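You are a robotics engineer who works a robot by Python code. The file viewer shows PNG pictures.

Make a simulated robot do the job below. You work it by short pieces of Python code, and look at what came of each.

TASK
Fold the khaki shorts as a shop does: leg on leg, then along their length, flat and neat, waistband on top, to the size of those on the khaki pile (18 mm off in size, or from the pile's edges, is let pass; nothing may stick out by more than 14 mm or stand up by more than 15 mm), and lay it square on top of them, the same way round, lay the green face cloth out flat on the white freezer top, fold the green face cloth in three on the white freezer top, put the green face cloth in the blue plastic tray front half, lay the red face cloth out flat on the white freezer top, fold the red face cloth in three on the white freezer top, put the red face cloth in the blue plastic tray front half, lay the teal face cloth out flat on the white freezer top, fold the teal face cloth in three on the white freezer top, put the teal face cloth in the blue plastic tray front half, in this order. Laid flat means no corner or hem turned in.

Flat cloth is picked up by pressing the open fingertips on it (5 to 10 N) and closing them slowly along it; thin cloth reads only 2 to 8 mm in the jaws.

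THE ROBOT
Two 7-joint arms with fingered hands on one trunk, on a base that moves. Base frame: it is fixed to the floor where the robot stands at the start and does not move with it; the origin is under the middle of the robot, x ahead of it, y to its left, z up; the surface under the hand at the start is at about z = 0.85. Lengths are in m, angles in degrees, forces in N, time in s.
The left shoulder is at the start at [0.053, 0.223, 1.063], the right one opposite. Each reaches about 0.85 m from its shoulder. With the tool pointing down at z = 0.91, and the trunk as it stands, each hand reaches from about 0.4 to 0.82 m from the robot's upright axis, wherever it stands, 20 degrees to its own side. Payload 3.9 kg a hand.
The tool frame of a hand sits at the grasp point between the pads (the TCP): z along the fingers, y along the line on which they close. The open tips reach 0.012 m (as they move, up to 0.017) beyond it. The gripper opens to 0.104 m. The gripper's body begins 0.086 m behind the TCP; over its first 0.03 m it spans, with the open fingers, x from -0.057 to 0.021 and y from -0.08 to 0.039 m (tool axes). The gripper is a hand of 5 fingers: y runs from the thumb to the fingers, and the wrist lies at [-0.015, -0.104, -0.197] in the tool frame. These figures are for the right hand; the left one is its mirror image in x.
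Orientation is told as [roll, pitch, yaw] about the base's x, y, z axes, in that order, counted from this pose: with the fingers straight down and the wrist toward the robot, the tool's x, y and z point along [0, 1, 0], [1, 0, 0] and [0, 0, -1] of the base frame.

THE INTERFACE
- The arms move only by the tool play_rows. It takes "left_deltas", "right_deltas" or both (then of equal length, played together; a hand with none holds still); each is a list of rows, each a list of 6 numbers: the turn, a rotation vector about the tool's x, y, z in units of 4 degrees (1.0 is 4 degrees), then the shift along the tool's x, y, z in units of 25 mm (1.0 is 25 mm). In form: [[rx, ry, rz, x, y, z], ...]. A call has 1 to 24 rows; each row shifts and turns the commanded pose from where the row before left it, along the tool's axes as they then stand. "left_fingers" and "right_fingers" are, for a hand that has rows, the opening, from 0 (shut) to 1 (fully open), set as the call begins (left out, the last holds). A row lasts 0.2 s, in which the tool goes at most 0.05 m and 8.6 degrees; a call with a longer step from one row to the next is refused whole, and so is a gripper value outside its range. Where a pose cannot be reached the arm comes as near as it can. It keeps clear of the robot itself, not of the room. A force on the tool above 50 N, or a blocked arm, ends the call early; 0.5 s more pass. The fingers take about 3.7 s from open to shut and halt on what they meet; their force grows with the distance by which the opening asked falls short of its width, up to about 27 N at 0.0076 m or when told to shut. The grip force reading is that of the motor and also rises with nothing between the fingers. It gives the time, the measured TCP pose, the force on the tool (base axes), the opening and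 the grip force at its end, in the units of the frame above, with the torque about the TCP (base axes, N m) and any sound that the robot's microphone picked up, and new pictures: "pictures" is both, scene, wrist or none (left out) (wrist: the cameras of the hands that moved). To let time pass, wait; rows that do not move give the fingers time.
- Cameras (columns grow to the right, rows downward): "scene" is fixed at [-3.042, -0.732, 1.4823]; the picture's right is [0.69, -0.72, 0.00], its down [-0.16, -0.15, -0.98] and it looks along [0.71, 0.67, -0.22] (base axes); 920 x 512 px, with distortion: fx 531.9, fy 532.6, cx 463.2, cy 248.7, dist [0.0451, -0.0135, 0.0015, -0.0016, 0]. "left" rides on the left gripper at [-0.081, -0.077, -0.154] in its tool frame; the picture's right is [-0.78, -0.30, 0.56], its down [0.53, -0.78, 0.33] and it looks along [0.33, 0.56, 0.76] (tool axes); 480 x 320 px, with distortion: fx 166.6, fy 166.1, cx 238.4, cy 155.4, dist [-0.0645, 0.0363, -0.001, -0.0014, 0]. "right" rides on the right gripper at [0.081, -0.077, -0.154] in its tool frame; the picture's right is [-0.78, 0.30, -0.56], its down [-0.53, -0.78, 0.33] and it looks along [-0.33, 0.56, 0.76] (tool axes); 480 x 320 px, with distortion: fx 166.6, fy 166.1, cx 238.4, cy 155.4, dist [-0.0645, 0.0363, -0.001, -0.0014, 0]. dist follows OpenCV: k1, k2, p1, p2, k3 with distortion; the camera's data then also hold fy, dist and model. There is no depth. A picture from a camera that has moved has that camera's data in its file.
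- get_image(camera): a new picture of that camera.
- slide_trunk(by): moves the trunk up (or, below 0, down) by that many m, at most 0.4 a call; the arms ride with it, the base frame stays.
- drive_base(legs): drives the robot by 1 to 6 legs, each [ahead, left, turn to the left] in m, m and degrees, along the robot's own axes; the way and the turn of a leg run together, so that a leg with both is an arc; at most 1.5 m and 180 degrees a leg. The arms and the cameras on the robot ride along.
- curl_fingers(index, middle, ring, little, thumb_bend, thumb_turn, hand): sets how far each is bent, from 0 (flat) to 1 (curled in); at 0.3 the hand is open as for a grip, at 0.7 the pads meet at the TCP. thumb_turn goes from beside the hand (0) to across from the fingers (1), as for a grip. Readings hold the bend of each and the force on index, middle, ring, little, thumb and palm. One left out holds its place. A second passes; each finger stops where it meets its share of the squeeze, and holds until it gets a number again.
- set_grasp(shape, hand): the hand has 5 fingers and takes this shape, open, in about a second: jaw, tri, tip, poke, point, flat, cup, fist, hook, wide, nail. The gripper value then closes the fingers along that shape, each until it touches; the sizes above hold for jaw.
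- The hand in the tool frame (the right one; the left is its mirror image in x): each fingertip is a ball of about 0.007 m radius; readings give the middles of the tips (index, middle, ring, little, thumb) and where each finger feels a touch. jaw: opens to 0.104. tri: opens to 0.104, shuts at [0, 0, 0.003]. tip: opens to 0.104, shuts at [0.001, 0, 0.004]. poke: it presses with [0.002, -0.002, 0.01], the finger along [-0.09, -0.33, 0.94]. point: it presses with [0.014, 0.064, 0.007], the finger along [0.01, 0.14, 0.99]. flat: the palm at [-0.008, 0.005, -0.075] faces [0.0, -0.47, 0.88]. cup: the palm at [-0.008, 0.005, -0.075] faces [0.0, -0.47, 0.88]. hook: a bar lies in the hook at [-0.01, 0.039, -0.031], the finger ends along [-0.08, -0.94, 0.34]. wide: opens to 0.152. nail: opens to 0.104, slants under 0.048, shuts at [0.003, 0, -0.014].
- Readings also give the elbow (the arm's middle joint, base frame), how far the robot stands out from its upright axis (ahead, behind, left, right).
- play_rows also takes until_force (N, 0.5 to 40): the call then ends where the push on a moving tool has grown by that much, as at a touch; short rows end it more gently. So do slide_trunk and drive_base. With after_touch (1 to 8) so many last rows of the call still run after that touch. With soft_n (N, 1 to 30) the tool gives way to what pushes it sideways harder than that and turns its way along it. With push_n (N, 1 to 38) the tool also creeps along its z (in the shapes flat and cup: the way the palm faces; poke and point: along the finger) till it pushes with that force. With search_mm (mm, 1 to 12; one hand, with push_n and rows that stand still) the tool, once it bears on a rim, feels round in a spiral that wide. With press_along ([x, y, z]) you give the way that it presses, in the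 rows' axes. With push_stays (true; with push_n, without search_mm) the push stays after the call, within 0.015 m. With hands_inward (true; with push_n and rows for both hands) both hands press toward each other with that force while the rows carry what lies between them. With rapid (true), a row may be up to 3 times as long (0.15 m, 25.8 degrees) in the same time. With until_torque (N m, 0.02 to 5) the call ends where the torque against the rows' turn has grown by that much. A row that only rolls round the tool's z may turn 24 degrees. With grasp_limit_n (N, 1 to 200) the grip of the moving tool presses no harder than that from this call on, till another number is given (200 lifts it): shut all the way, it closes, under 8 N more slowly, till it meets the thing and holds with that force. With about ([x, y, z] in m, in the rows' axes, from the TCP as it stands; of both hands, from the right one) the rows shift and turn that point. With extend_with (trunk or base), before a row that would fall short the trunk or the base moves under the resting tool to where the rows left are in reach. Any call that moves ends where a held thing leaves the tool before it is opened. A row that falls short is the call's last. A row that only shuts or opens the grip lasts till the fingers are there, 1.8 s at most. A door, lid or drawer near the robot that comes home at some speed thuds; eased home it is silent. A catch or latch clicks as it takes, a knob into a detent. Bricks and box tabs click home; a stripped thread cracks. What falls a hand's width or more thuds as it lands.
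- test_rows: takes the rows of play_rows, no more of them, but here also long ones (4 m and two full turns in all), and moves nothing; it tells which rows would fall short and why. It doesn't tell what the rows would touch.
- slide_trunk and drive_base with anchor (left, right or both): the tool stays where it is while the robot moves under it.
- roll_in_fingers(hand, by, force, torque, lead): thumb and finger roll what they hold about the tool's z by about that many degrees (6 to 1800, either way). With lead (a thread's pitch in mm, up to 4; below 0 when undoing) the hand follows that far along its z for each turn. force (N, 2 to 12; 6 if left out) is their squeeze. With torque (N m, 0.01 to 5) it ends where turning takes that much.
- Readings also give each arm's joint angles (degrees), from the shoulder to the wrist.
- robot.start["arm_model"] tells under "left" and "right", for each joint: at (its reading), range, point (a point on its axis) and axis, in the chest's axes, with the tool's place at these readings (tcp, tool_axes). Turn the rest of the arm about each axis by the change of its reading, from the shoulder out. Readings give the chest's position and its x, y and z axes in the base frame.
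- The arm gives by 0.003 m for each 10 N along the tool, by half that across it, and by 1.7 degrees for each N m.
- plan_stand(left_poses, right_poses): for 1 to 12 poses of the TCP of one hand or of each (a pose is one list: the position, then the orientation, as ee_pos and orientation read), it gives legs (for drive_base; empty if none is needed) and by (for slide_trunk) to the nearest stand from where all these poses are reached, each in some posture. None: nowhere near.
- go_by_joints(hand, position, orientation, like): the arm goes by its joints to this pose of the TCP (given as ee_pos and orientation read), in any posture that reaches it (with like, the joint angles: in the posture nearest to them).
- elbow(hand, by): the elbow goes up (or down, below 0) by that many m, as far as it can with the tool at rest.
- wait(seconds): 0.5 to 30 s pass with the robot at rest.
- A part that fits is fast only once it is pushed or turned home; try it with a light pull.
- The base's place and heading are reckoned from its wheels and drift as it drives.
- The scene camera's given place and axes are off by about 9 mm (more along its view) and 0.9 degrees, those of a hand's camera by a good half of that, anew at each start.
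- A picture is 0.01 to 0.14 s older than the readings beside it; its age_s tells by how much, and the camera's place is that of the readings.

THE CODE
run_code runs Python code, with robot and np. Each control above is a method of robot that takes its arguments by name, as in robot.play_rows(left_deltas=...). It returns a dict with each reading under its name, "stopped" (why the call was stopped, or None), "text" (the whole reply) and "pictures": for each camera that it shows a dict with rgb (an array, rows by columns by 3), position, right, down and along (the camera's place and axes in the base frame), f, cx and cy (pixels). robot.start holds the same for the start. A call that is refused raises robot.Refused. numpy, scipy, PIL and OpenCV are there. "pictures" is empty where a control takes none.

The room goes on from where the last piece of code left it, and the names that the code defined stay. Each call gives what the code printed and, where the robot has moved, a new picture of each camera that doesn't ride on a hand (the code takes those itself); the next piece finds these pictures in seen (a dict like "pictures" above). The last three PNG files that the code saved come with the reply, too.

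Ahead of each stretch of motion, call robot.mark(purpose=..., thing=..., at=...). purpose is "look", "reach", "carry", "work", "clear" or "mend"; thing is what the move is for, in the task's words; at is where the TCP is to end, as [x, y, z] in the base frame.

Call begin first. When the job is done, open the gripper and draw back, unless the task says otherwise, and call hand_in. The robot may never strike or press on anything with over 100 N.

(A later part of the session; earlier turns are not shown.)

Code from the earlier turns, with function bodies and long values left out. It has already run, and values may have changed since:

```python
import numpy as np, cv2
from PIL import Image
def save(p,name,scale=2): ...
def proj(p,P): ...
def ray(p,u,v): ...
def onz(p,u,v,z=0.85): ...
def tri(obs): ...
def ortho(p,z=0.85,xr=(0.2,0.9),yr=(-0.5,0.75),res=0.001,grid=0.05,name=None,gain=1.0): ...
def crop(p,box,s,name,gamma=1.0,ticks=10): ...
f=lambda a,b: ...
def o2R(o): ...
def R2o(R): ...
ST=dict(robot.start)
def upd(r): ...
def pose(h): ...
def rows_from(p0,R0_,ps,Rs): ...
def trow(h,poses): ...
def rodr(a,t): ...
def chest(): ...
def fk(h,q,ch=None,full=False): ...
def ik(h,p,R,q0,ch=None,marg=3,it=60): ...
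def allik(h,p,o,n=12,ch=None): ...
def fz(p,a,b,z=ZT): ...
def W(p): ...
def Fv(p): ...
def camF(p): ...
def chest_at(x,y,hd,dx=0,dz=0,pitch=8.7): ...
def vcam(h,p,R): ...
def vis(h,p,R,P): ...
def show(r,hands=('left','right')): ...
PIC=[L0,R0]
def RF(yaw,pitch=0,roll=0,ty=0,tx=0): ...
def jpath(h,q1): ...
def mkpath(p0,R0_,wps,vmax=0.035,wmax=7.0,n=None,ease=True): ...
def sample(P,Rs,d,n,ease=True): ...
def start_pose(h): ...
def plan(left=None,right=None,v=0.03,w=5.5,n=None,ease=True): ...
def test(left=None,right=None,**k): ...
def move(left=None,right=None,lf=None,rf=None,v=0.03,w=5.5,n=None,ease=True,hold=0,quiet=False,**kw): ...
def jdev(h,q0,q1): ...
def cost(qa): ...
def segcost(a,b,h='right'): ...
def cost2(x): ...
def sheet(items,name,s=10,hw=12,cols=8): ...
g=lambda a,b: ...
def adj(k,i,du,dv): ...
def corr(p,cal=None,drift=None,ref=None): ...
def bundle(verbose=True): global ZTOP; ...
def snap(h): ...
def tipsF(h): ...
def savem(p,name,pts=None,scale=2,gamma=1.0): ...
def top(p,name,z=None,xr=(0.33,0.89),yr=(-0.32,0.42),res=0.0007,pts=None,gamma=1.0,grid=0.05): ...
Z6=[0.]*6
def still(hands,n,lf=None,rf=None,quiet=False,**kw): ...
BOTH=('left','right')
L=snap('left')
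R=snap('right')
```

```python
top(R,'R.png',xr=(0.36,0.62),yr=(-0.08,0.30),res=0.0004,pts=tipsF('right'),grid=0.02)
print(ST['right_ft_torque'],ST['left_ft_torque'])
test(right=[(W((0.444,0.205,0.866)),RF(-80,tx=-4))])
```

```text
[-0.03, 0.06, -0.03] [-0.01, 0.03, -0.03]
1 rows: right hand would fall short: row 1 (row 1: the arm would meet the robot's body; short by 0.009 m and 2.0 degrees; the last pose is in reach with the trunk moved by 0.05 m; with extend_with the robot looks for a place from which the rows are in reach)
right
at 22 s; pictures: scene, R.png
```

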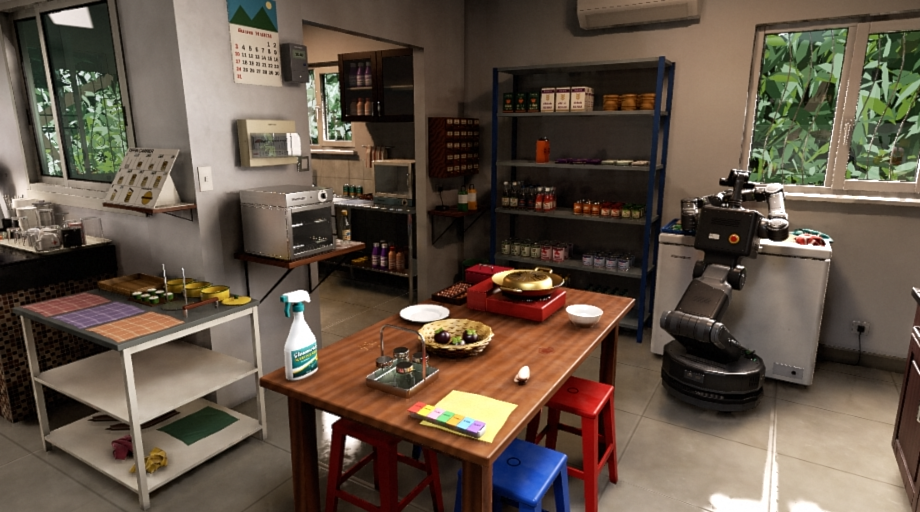

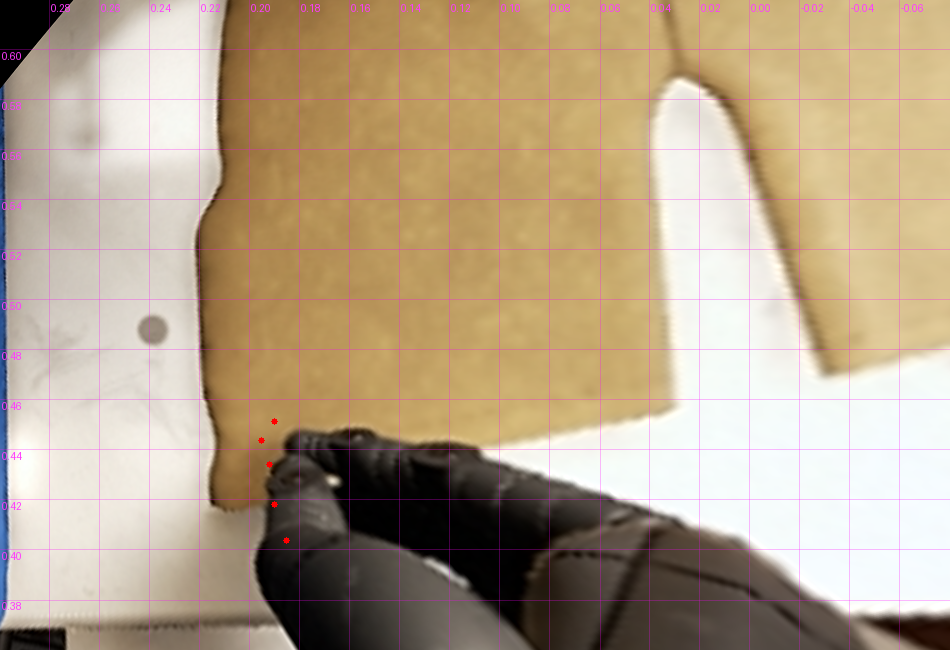

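```python
ims=[top(PIC[i],None,xr=(0.38,0.62),yr=(0.0,0.26),res=0.0005,grid=0.02) for i in(6,8,10)]
Image.fromarray(np.hstack(ims)).save('R.png');print([p['hand'] for p in PIC])
```

```text
['left', 'right', 'left', 'right', 'left', 'left', 'right', 'left', 'right', 'left', 'right']
at 22 s; pictures: R.png
```

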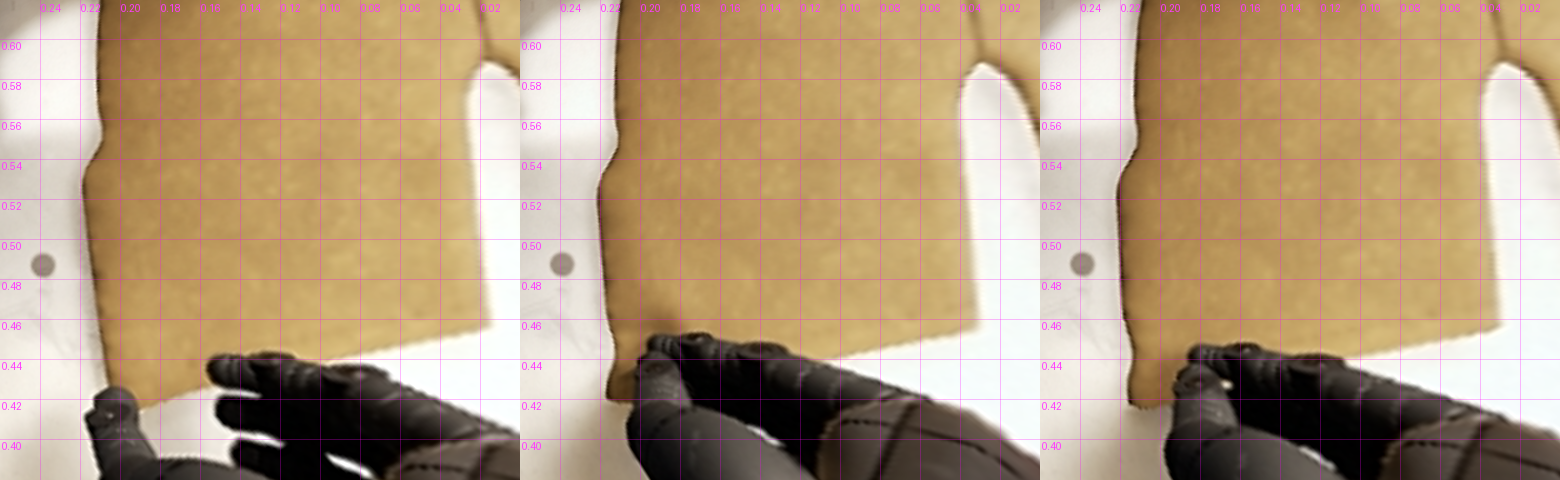

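```python
for y in(-80,-72,-65):test(right=[(W((0.447,0.187,0.866)),RF(y,tx=-3))])
```

```text
1 rows: every row is in reach
right 
2 rows: every row is in reach
right 
3 rows: every row is in reach
right
at 22 s; pictures: scene
```

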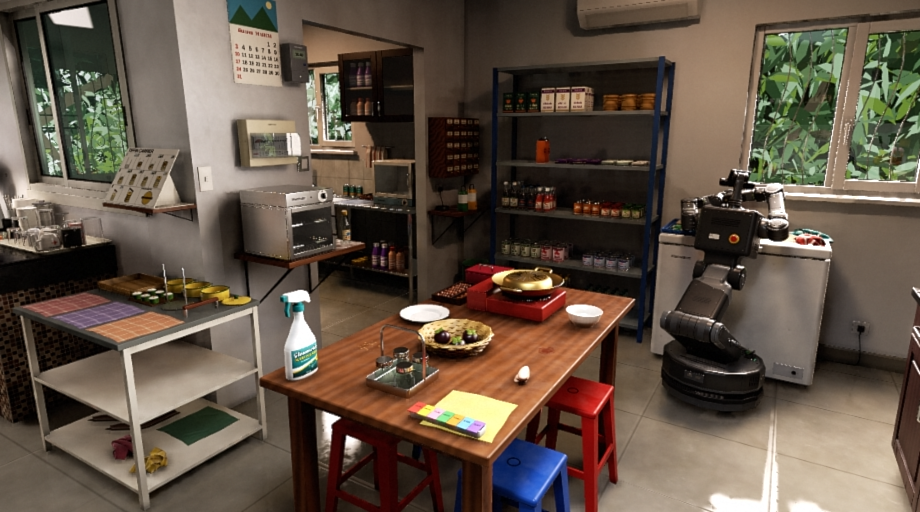

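```python
def wrench(h):
    p,R=pose(h);return R.T@np.array(ST[h+'_wrist_force']),R.T@np.array(ST[h+'_ft_torque'])
def cop(h,w0):
    F,T=wrench(h);F=F-w0[0];T=T-w0[1]
    print(h,'F tool',np.round(F,1),'T',np.round(T,3),'centre of pressure x,y mm',np.round(np.array([-T[1],T[0]])/F[2]*1000,1))
robot.mark(purpose='mend',thing='khaki shorts',at=list(W((0.446,0.189,0.863))))
r=move(right=[(W((0.446,0.189,0.873)),RF(-78,tx=-2.5))],rf=0.3,n=5,hold=1)
w0=wrench('right');print(ST['right_fingertips'])
r=still(('right',),6,push_n=7);cop('right',w0);print(tipsF('right'))
R=snap('right');crop(R,(150,110,310,240),6,'R.png',0.8)
```

```text
t 23.5 stopped None
right F [0.4463 0.1887 0.873 ] oF [ -0.2  -2.6 -77.7] force [0.1, 0.3, -0.5] open 0.0323 grip 0.1 ff [0.0, 0.1, 0.1, 0.0, 0.0, 0.0] q [135.9, -15.0, -99.9, 88.2, -71.6, 112.5, -19.4] elb [0.346, 0.081, 1.136]
   right joints allow a turn about the tool's z of : [10.0, -150.0]
[[0.0073, 0.0231, 0.0038], [-0.0103, 0.0233, 0.0031], [-0.0281, 0.0226, 0.0001], [-0.0435, 0.0255, -0.0136], [-0.001, -0.0247, 0.0036]]
t 25.3 stopped None
right F [0.4469 0.1876 0.8614] oF [ -0.1  -2.7 -77.7] force [0.4, -1.4, 7.2] open 0.0275 grip 1.8 ff [0.0, 0.0, 0.0, 0.0, 0.1, 0.0] q [134.7, -15.2, -100.9, 88.6, -72.4, 111.6, -18.7] elb [0.349, 0.082, 1.13]
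   left_mean force : [0.0, -0.33, -0.26]
   right_mean force : [0.33, -0.23, 2.58]
   right joints allow a turn about the tool's z of : [10.0, -150.0]
right F tool [-0.5  2.  -7.6] T [ 0.005  0.014 -0.02 ] centre of pressure x,y mm [ 1.9 -0.6]
[[0.4575 0.1702 0.8584]
 [0.4406 0.1662 0.8586]
 [0.4238 0.1655 0.8618]
 [0.4083 0.1616 0.8754]
 [0.4444 0.2041 0.8602]]
at 25 s; pictures: scene, R.png
```

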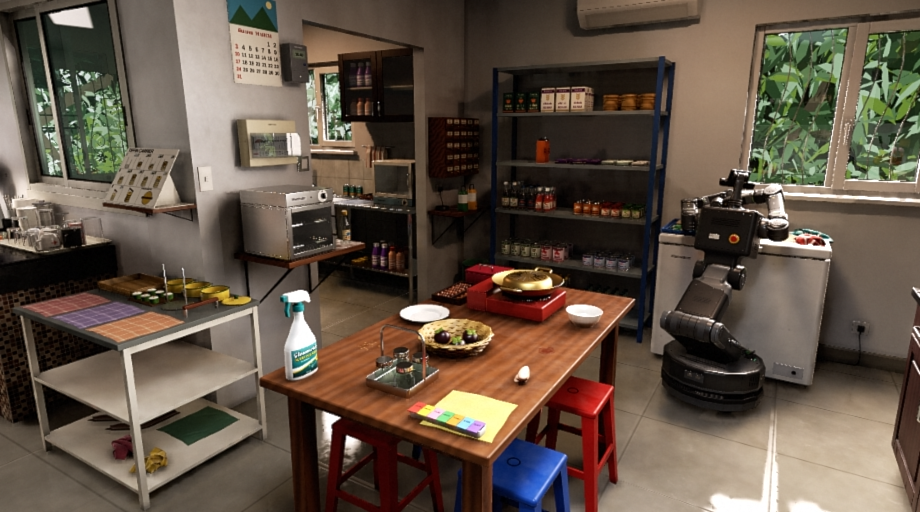

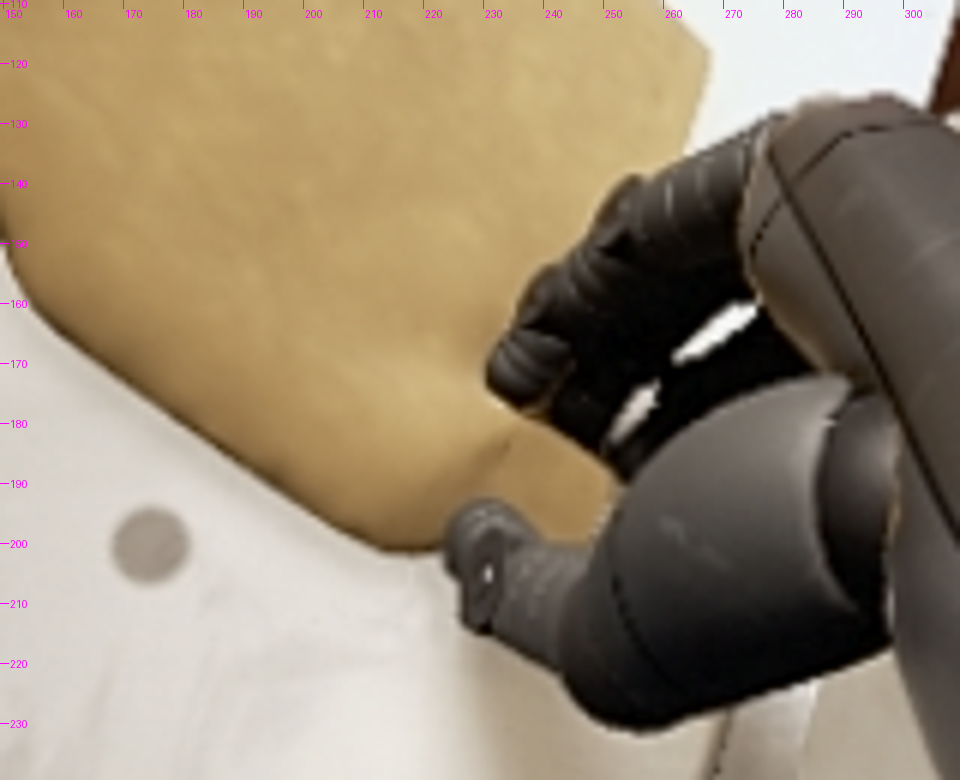

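```python
r=still(('right',),6,rf=0,push_n=7);print(ST['right_fingertips'])
R=snap('right');crop(R,(150,110,310,240),6,'R0.png',0.8)
r=move(right=[(W((0.446,0.195,0.888)),RF(-78,tx=3))],n=3);print(ST['right_fingertips'])
R=snap('right');crop(R,(150,110,310,240),6,'R.png',0.8)
```

```text
t 27.4 stopped None
right F [0.4464 0.1875 0.8625] oF [ -0.1  -2.7 -77.7] force [0.0, -0.9, 6.3] open 0.0064 grip 26.6 ff [0.1, 0.0, 0.0, 0.0, 0.0, 0.0] q [134.8, -15.2, -100.8, 88.7, -72.3, 111.6, -18.7] elb [0.349, 0.082, 1.131]
   left_mean force : [-0.42, -0.2, -0.28]
   right_mean force : [0.45, -0.48, 7.1]
   right joints allow a turn about the tool's z of : [10.0, -150.0]
[[0.0084, 0.0105, 0.0037], [-0.01, 0.0084, 0.0036], [-0.0273, 0.0048, -0.0006], [-0.0433, 0.0068, -0.0123], [0.0026, -0.002, -0.0011]]
t 28.5 stopped None
right F [0.4466 0.1958 0.885 ] oF [  0.    2.8 -78.2] force [1.4, -0.1, -0.2] open 0.0022 grip 26.8 ff [0.1, 0.0, 0.0, 0.0, 0.0, 0.1] q [135.7, -12.4, -97.0, 88.2, -70.6, 110.9, -19.5] elb [0.35, 0.067, 1.139]
   right joints allow a turn about the tool's z of : [230.0, -150.0]
[[0.0032, 0.0048, 0.0018], [-0.0128, 0.0102, 0.0052], [-0.0275, 0.0026, 0.0], [-0.043, 0.0043, -0.0126], [-0.0036, 0.0051, -0.0025]]
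at 29 s; pictures: scene, R0.png, R.png
```

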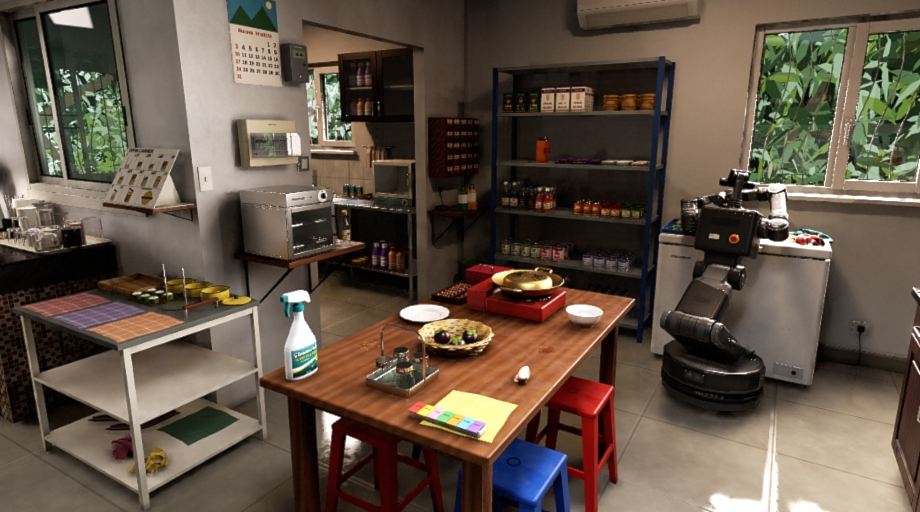

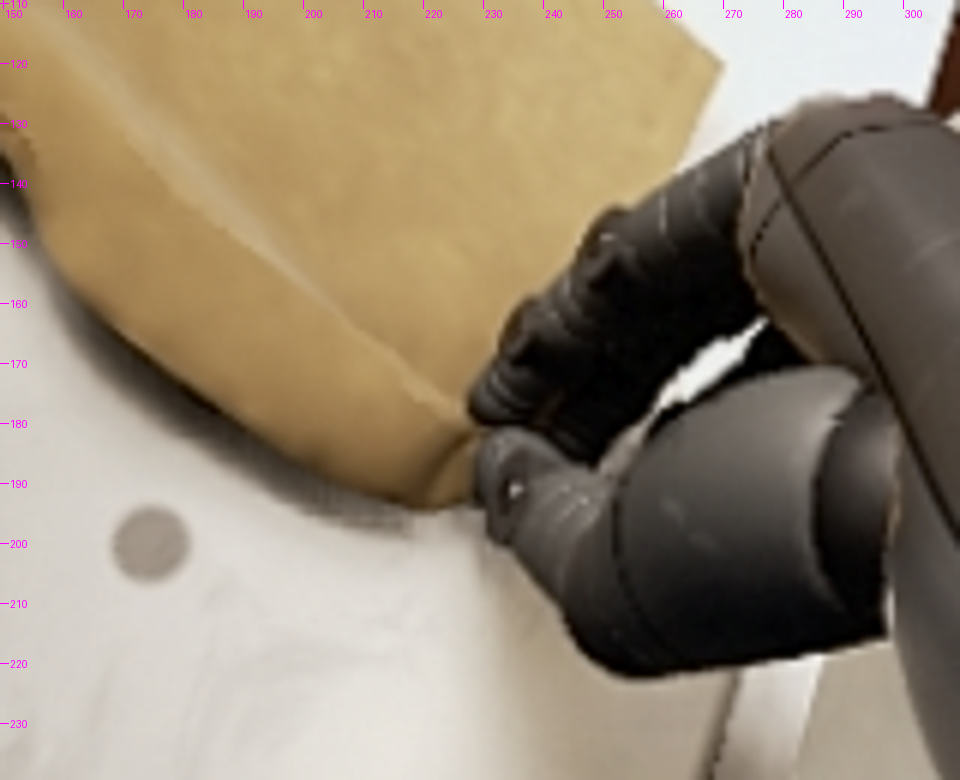

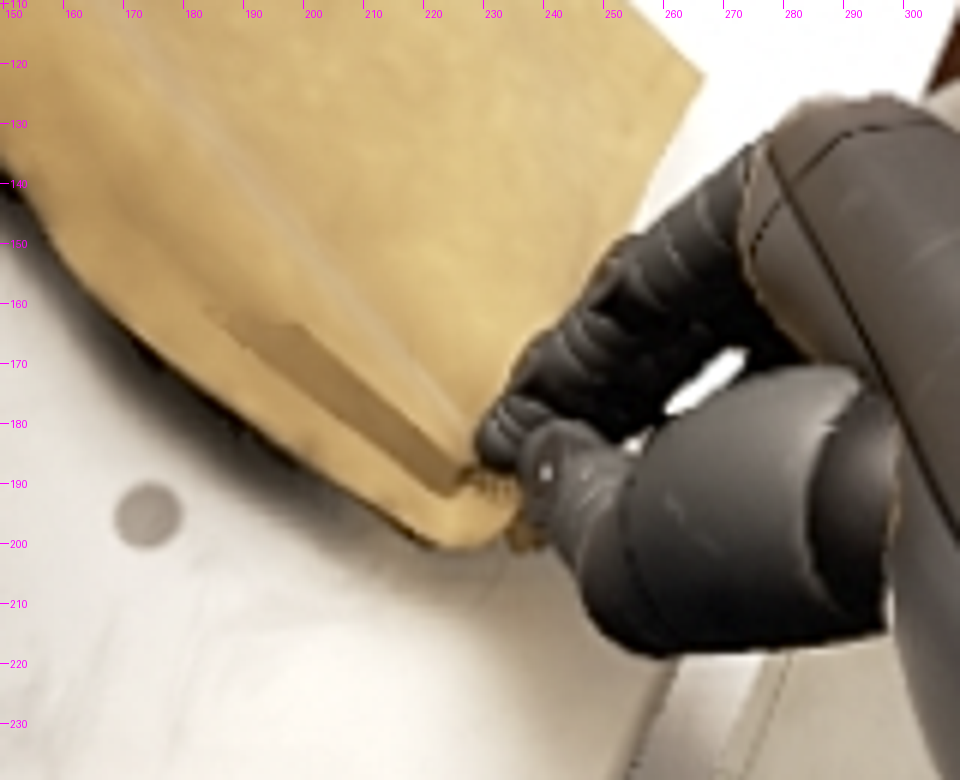

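```python
wl=[(W((0.733,0.19,0.915)),RF(-84,ty=5,tx=5)),(W((0.730,0.222,0.945)),RF(-88,ty=5,tx=10))]
wr=[(W((0.450,0.225,0.945)),RF(-80,tx=15)),(W((0.456,0.255,1.005)),RF(-84,tx=28))]
for a,b in zip(wl,wr):print(np.linalg.norm(a[0]-b[0]))
test(wl,wr)
```

```text
0.286729838000861
0.2824269817138582
5 rows: every row is in reach
left
at 29 s; pictures: scene
```

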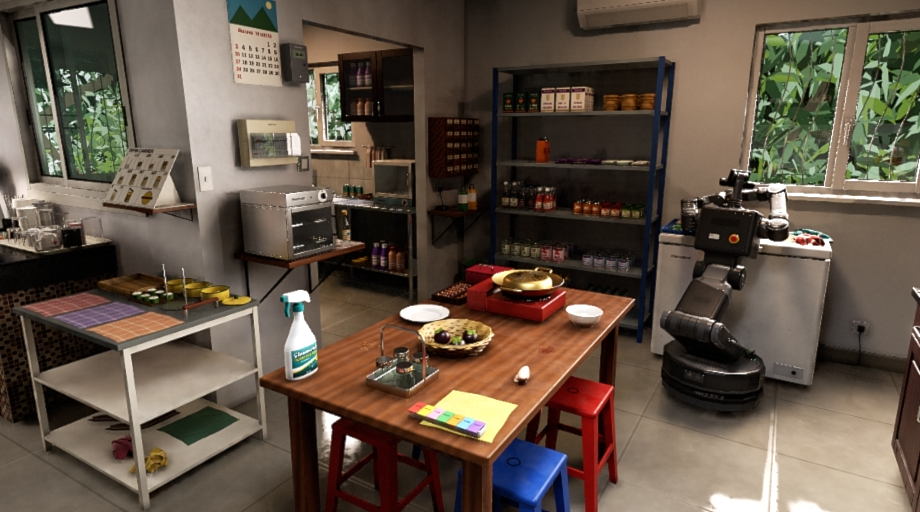

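```python
robot.mark(purpose='work',thing='khaki shorts',at=list(wr[-1][0]))
r=move(wl,wr,n=12)
L=snap('left');R=snap('right');savem(L,'L.png',None,2,0.8);savem(R,'R.png',None,2,0.8)
Image.fromarray(np.hstack([top(p,None,yr=(-0.32,0.32),res=0.0009) for p in(L,R)])).save('T.png')
```

```text
t 31.6 stopped None
left F [0.7303 0.2221 0.9451] oF [  4.7  10.  -86.9] force [-0.3, -0.1, -0.2] open 0.0 grip 27.0 ff [0.0, 0.0, 0.1, 0.0, 0.0, 0.0] q [121.2, 24.1, -85.8, 47.2, 111.4, -86.6, -49.8] elb [0.372, 0.538, 1.068]
right F [0.4556 0.2551 1.005 ] oF [ -0.2  28.2 -83.9] force [0.9, 0.0, -0.8] open 0.0019 grip 26.7 ff [0.0, 0.0, 0.1, 0.1, 0.0, 0.1] q [143.9, -8.3, -88.3, 73.1, -55.9, 104.6, -25.2] elb [0.326, 0.044, 1.183]
   left joints allow a turn about the tool's z of : [20.0, -150.0]
   right joints allow a turn about the tool's z of : [230.0, -150.0]
at 32 s; pictures: scene, L.png, R.png, T.png
```

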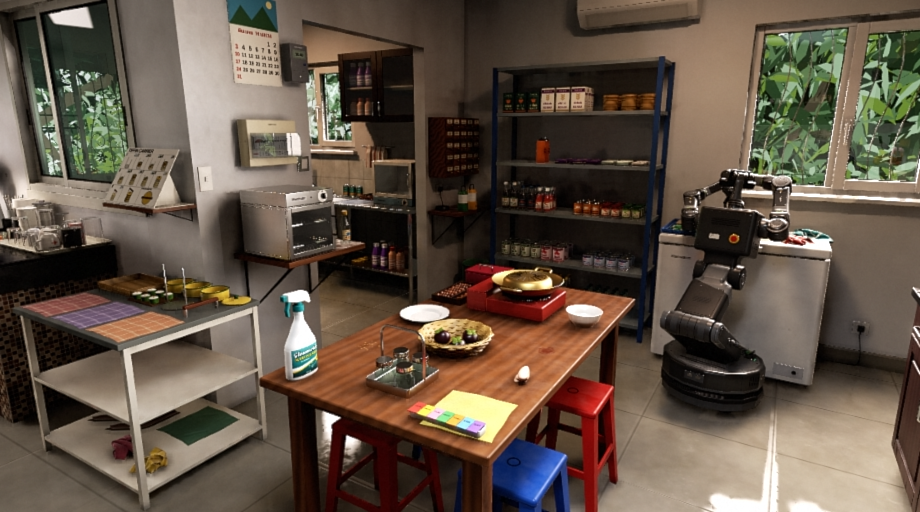

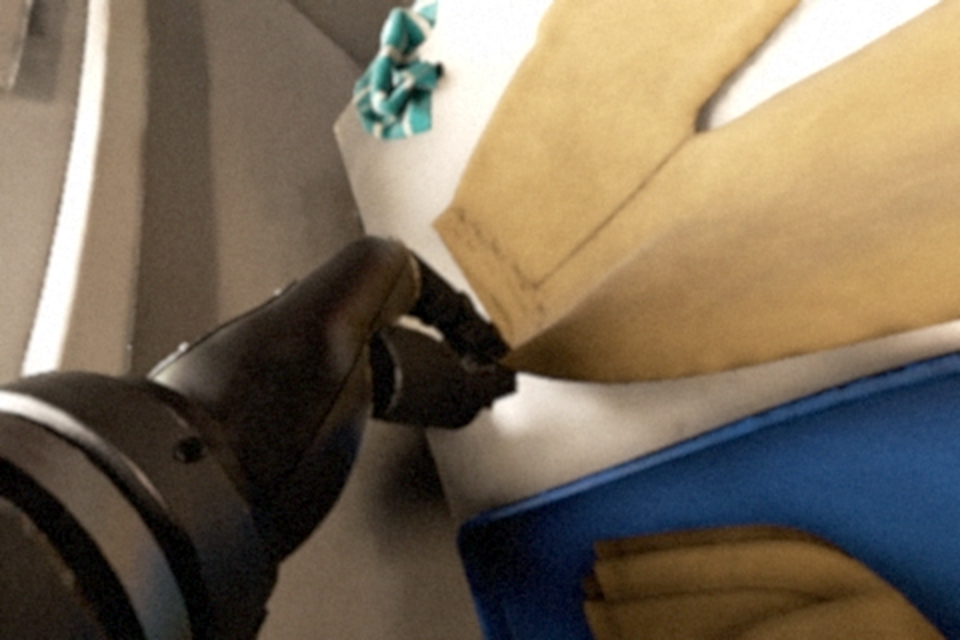

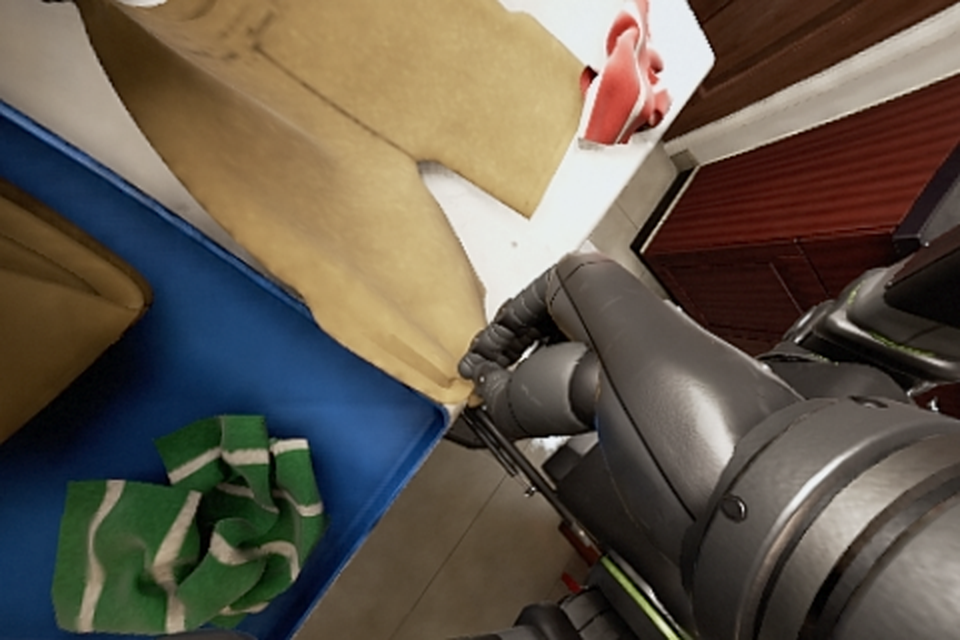

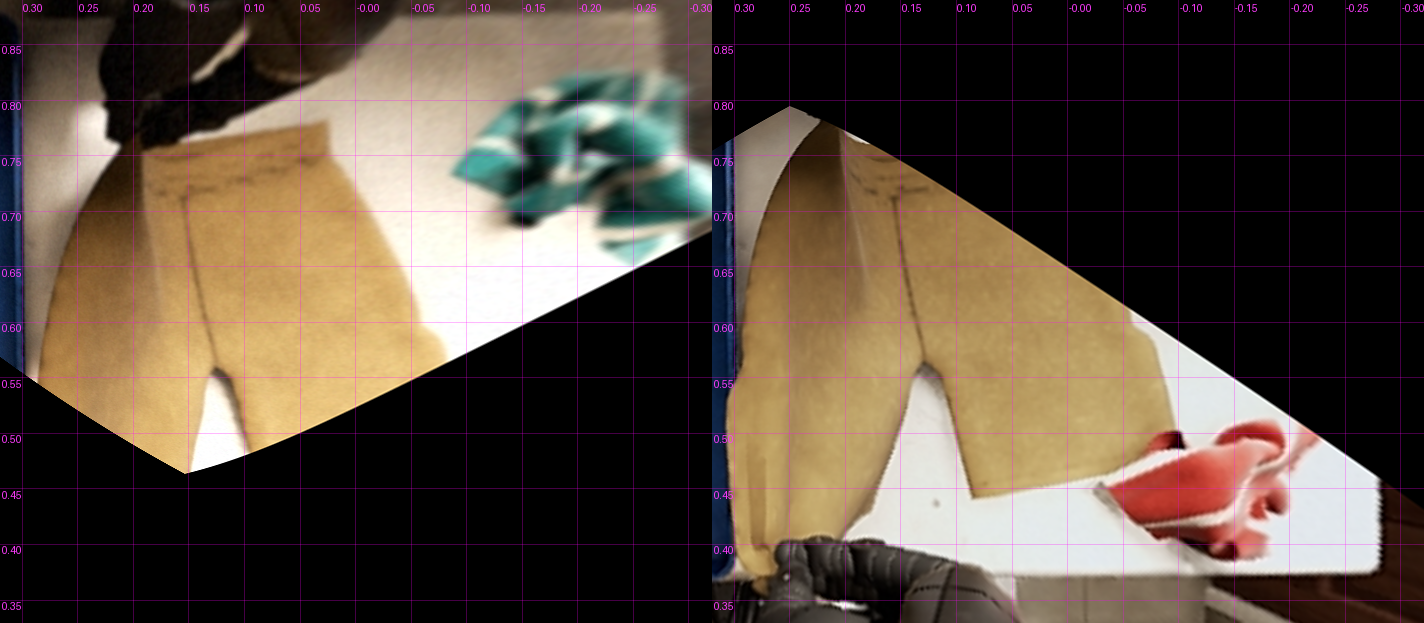

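```python
crop(R,(235,0,365,115),8,'R.png',1.0)
top(R,'T.png',z=0.88,xr=(0.38,0.88),yr=(0.25,0.62),res=0.0006,gamma=0.7)
top(L,'L.png',z=0.875,xr=(0.55,0.88),yr=(0.25,0.62),res=0.0005,gamma=0.7)
```

```text
at 32 s; pictures: R.png, T.png, L.png
```

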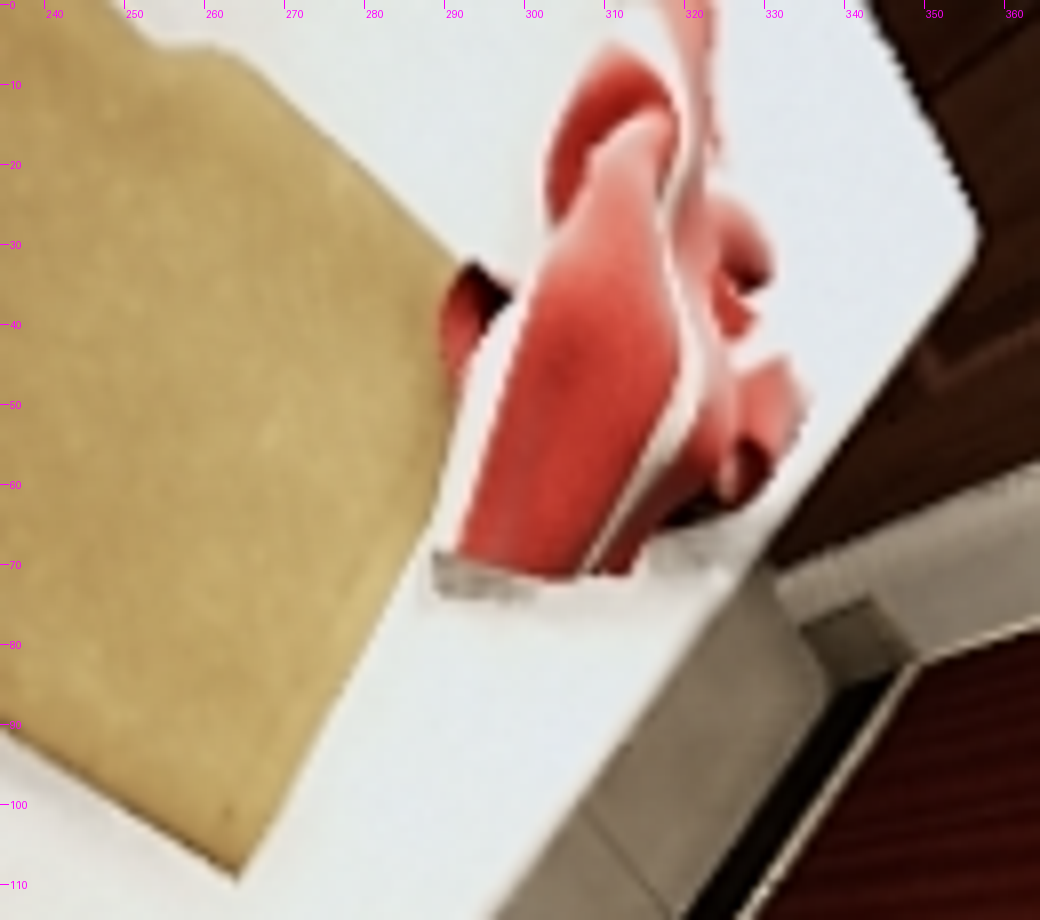

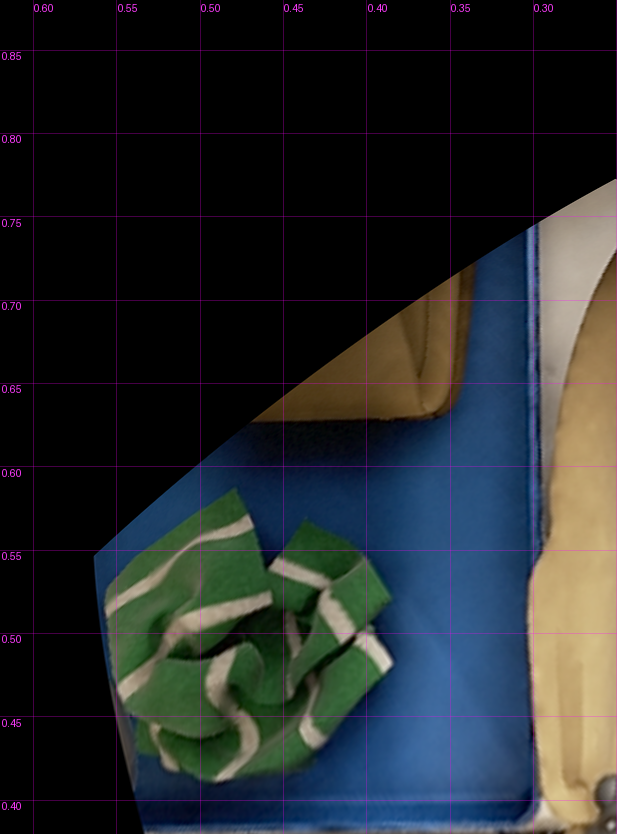

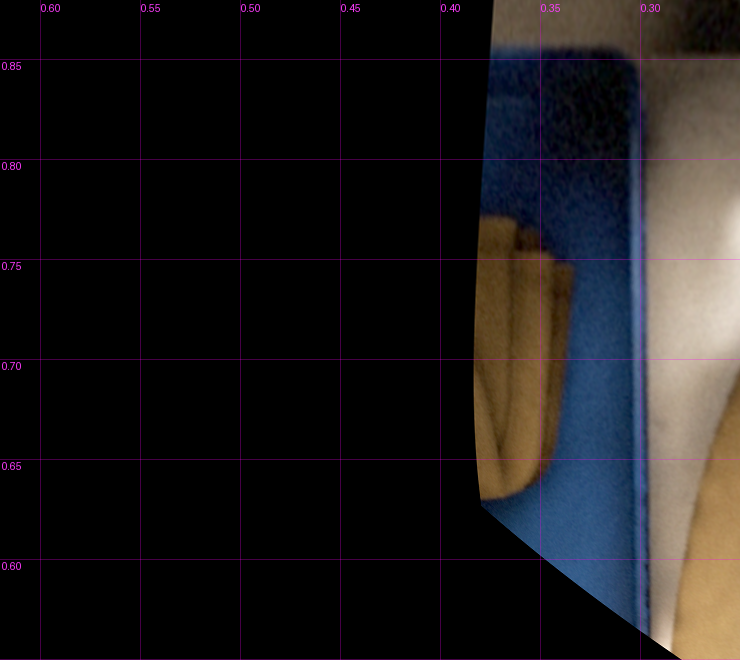

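```python
wl=[(W((0.745,0.275,0.952)),RF(-86,ty=7,tx=10))]
wr=[(W((0.471,0.300,1.020)),RF(-82,tx=36))]
for a,b in zip(wl,wr):print(np.linalg.norm(a[0]-b[0]))
o=plan(wl,wr,n=8);t=robot.test_rows(left_deltas=o['left'],right_deltas=o['right'])['text'];print(t[:300])
if t.startswith('every'):
    robot.mark(purpose='work',thing='khaki shorts',at=list(wr[-1][0]))
    r=move(wl,wr,n=8)
    L=snap('left');R=snap('right');savem(L,'L.png',None,2,0.8);savem(R,'R.png',None,2,0.8)
    Image.fromarray(np.hstack([top(p,None,yr=(-0.32,0.32),res=0.0009) for p in(L,R)])).save('T.png')
```

```text
0.28341665441536773
every row is in reach
left fingertips at the last pose, as now bent (base frame): [[0.664, 0.421, 0.945], [0.677, 0.426, 0.947], [0.694, 0.436, 0.954], [0.709, 0.436, 0.969], [0.663, 0.436, 0.949]]
right fingertips at the last pose, as now bent (base frame): [[0.399, 0.392, 1.016], [0.385, 0.383, 1.
t 34.5 stopped None
left F [0.7447 0.2747 0.9517] oF [  7.2  10.1 -84.9] force [-0.2, -0.1, -0.2] open 0.0 grip 27.4 ff [0.0, 0.0, 0.0, 0.0, 0.0, 0.0] q [121.9, 29.3, -84.9, 48.1, 109.4, -87.6, -53.1] elb [0.36, 0.566, 1.067]
right F [0.4712 0.299  1.0199] oF [ -0.1  36.  -82.2] force [0.4, -0.1, -0.7] open 0.0019 grip 27.8 ff [0.1, 0.1, 0.0, 0.0, 0.0, 0.0] q [144.8, -12.6, -89.3, 63.6, -52.3, 100.0, -30.9] elb [0.319, 0.068, 1.182]
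   left joints allow a turn about the tool's z of : [20.0, -160.0]
   right joints allow a turn about the tool's z of : [10.0, -150.0]
at 35 s; pictures: scene, L.png, R.png, T.png
```

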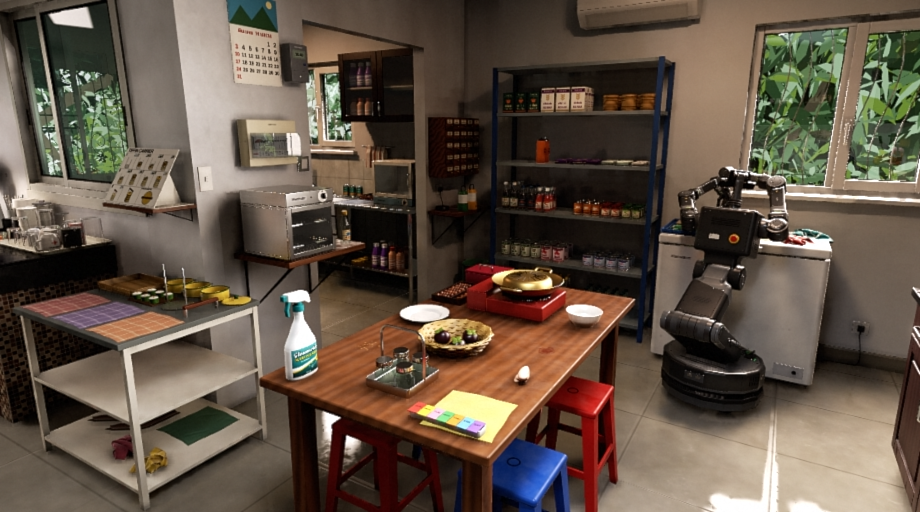

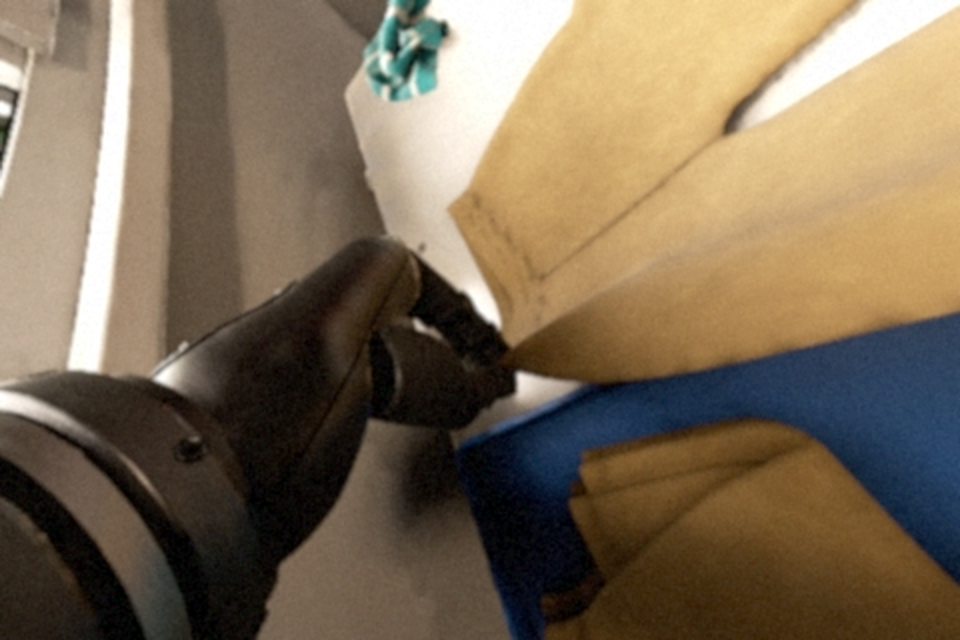

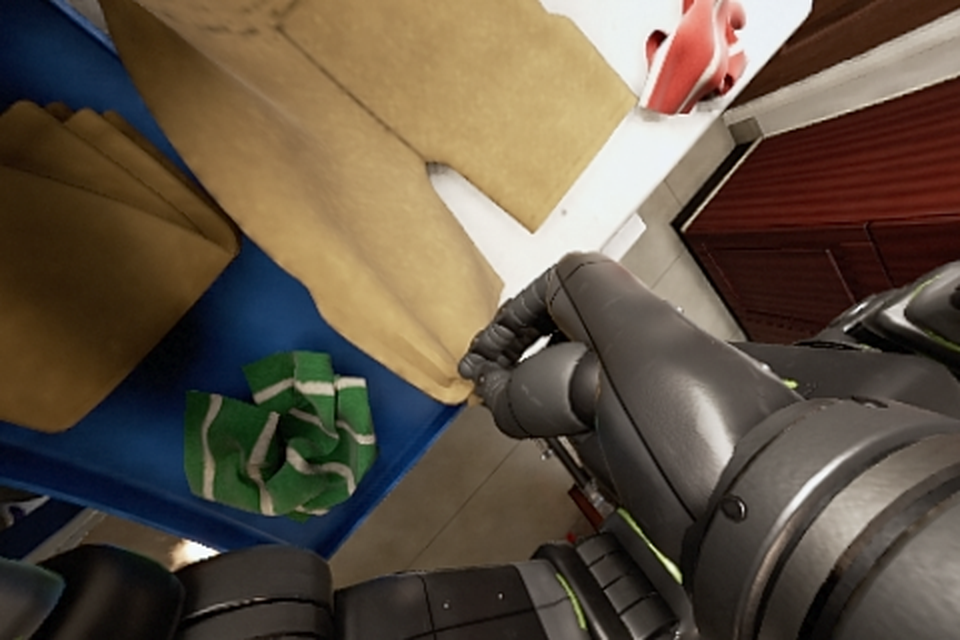

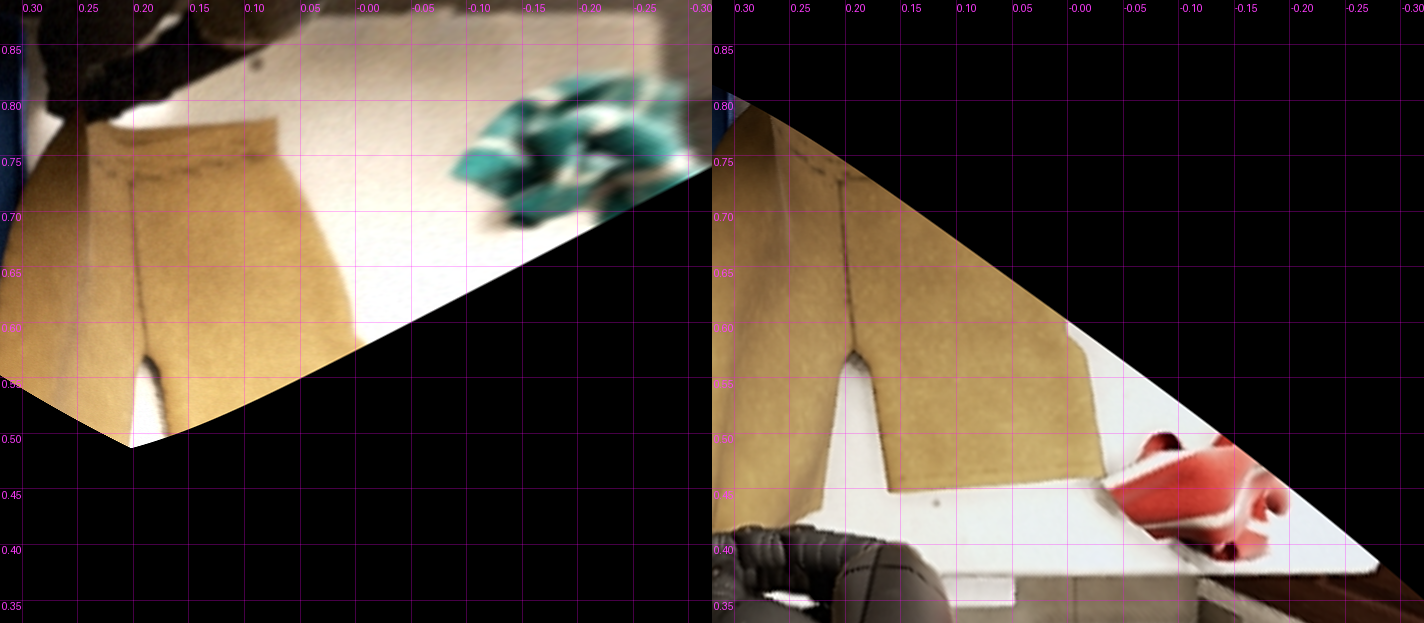

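```python
print(L['id'],R['id'])
crop(R,(0,35,135,230),5,'R.png',0.6)
crop(L,(255,195,480,320),6,'L.png',0.55)
crop(PIC[4],(140,205,290,320),7,'T.png',0.55)
```

```text
16 17
at 35 s; pictures: R.png, L.png, T.png
```

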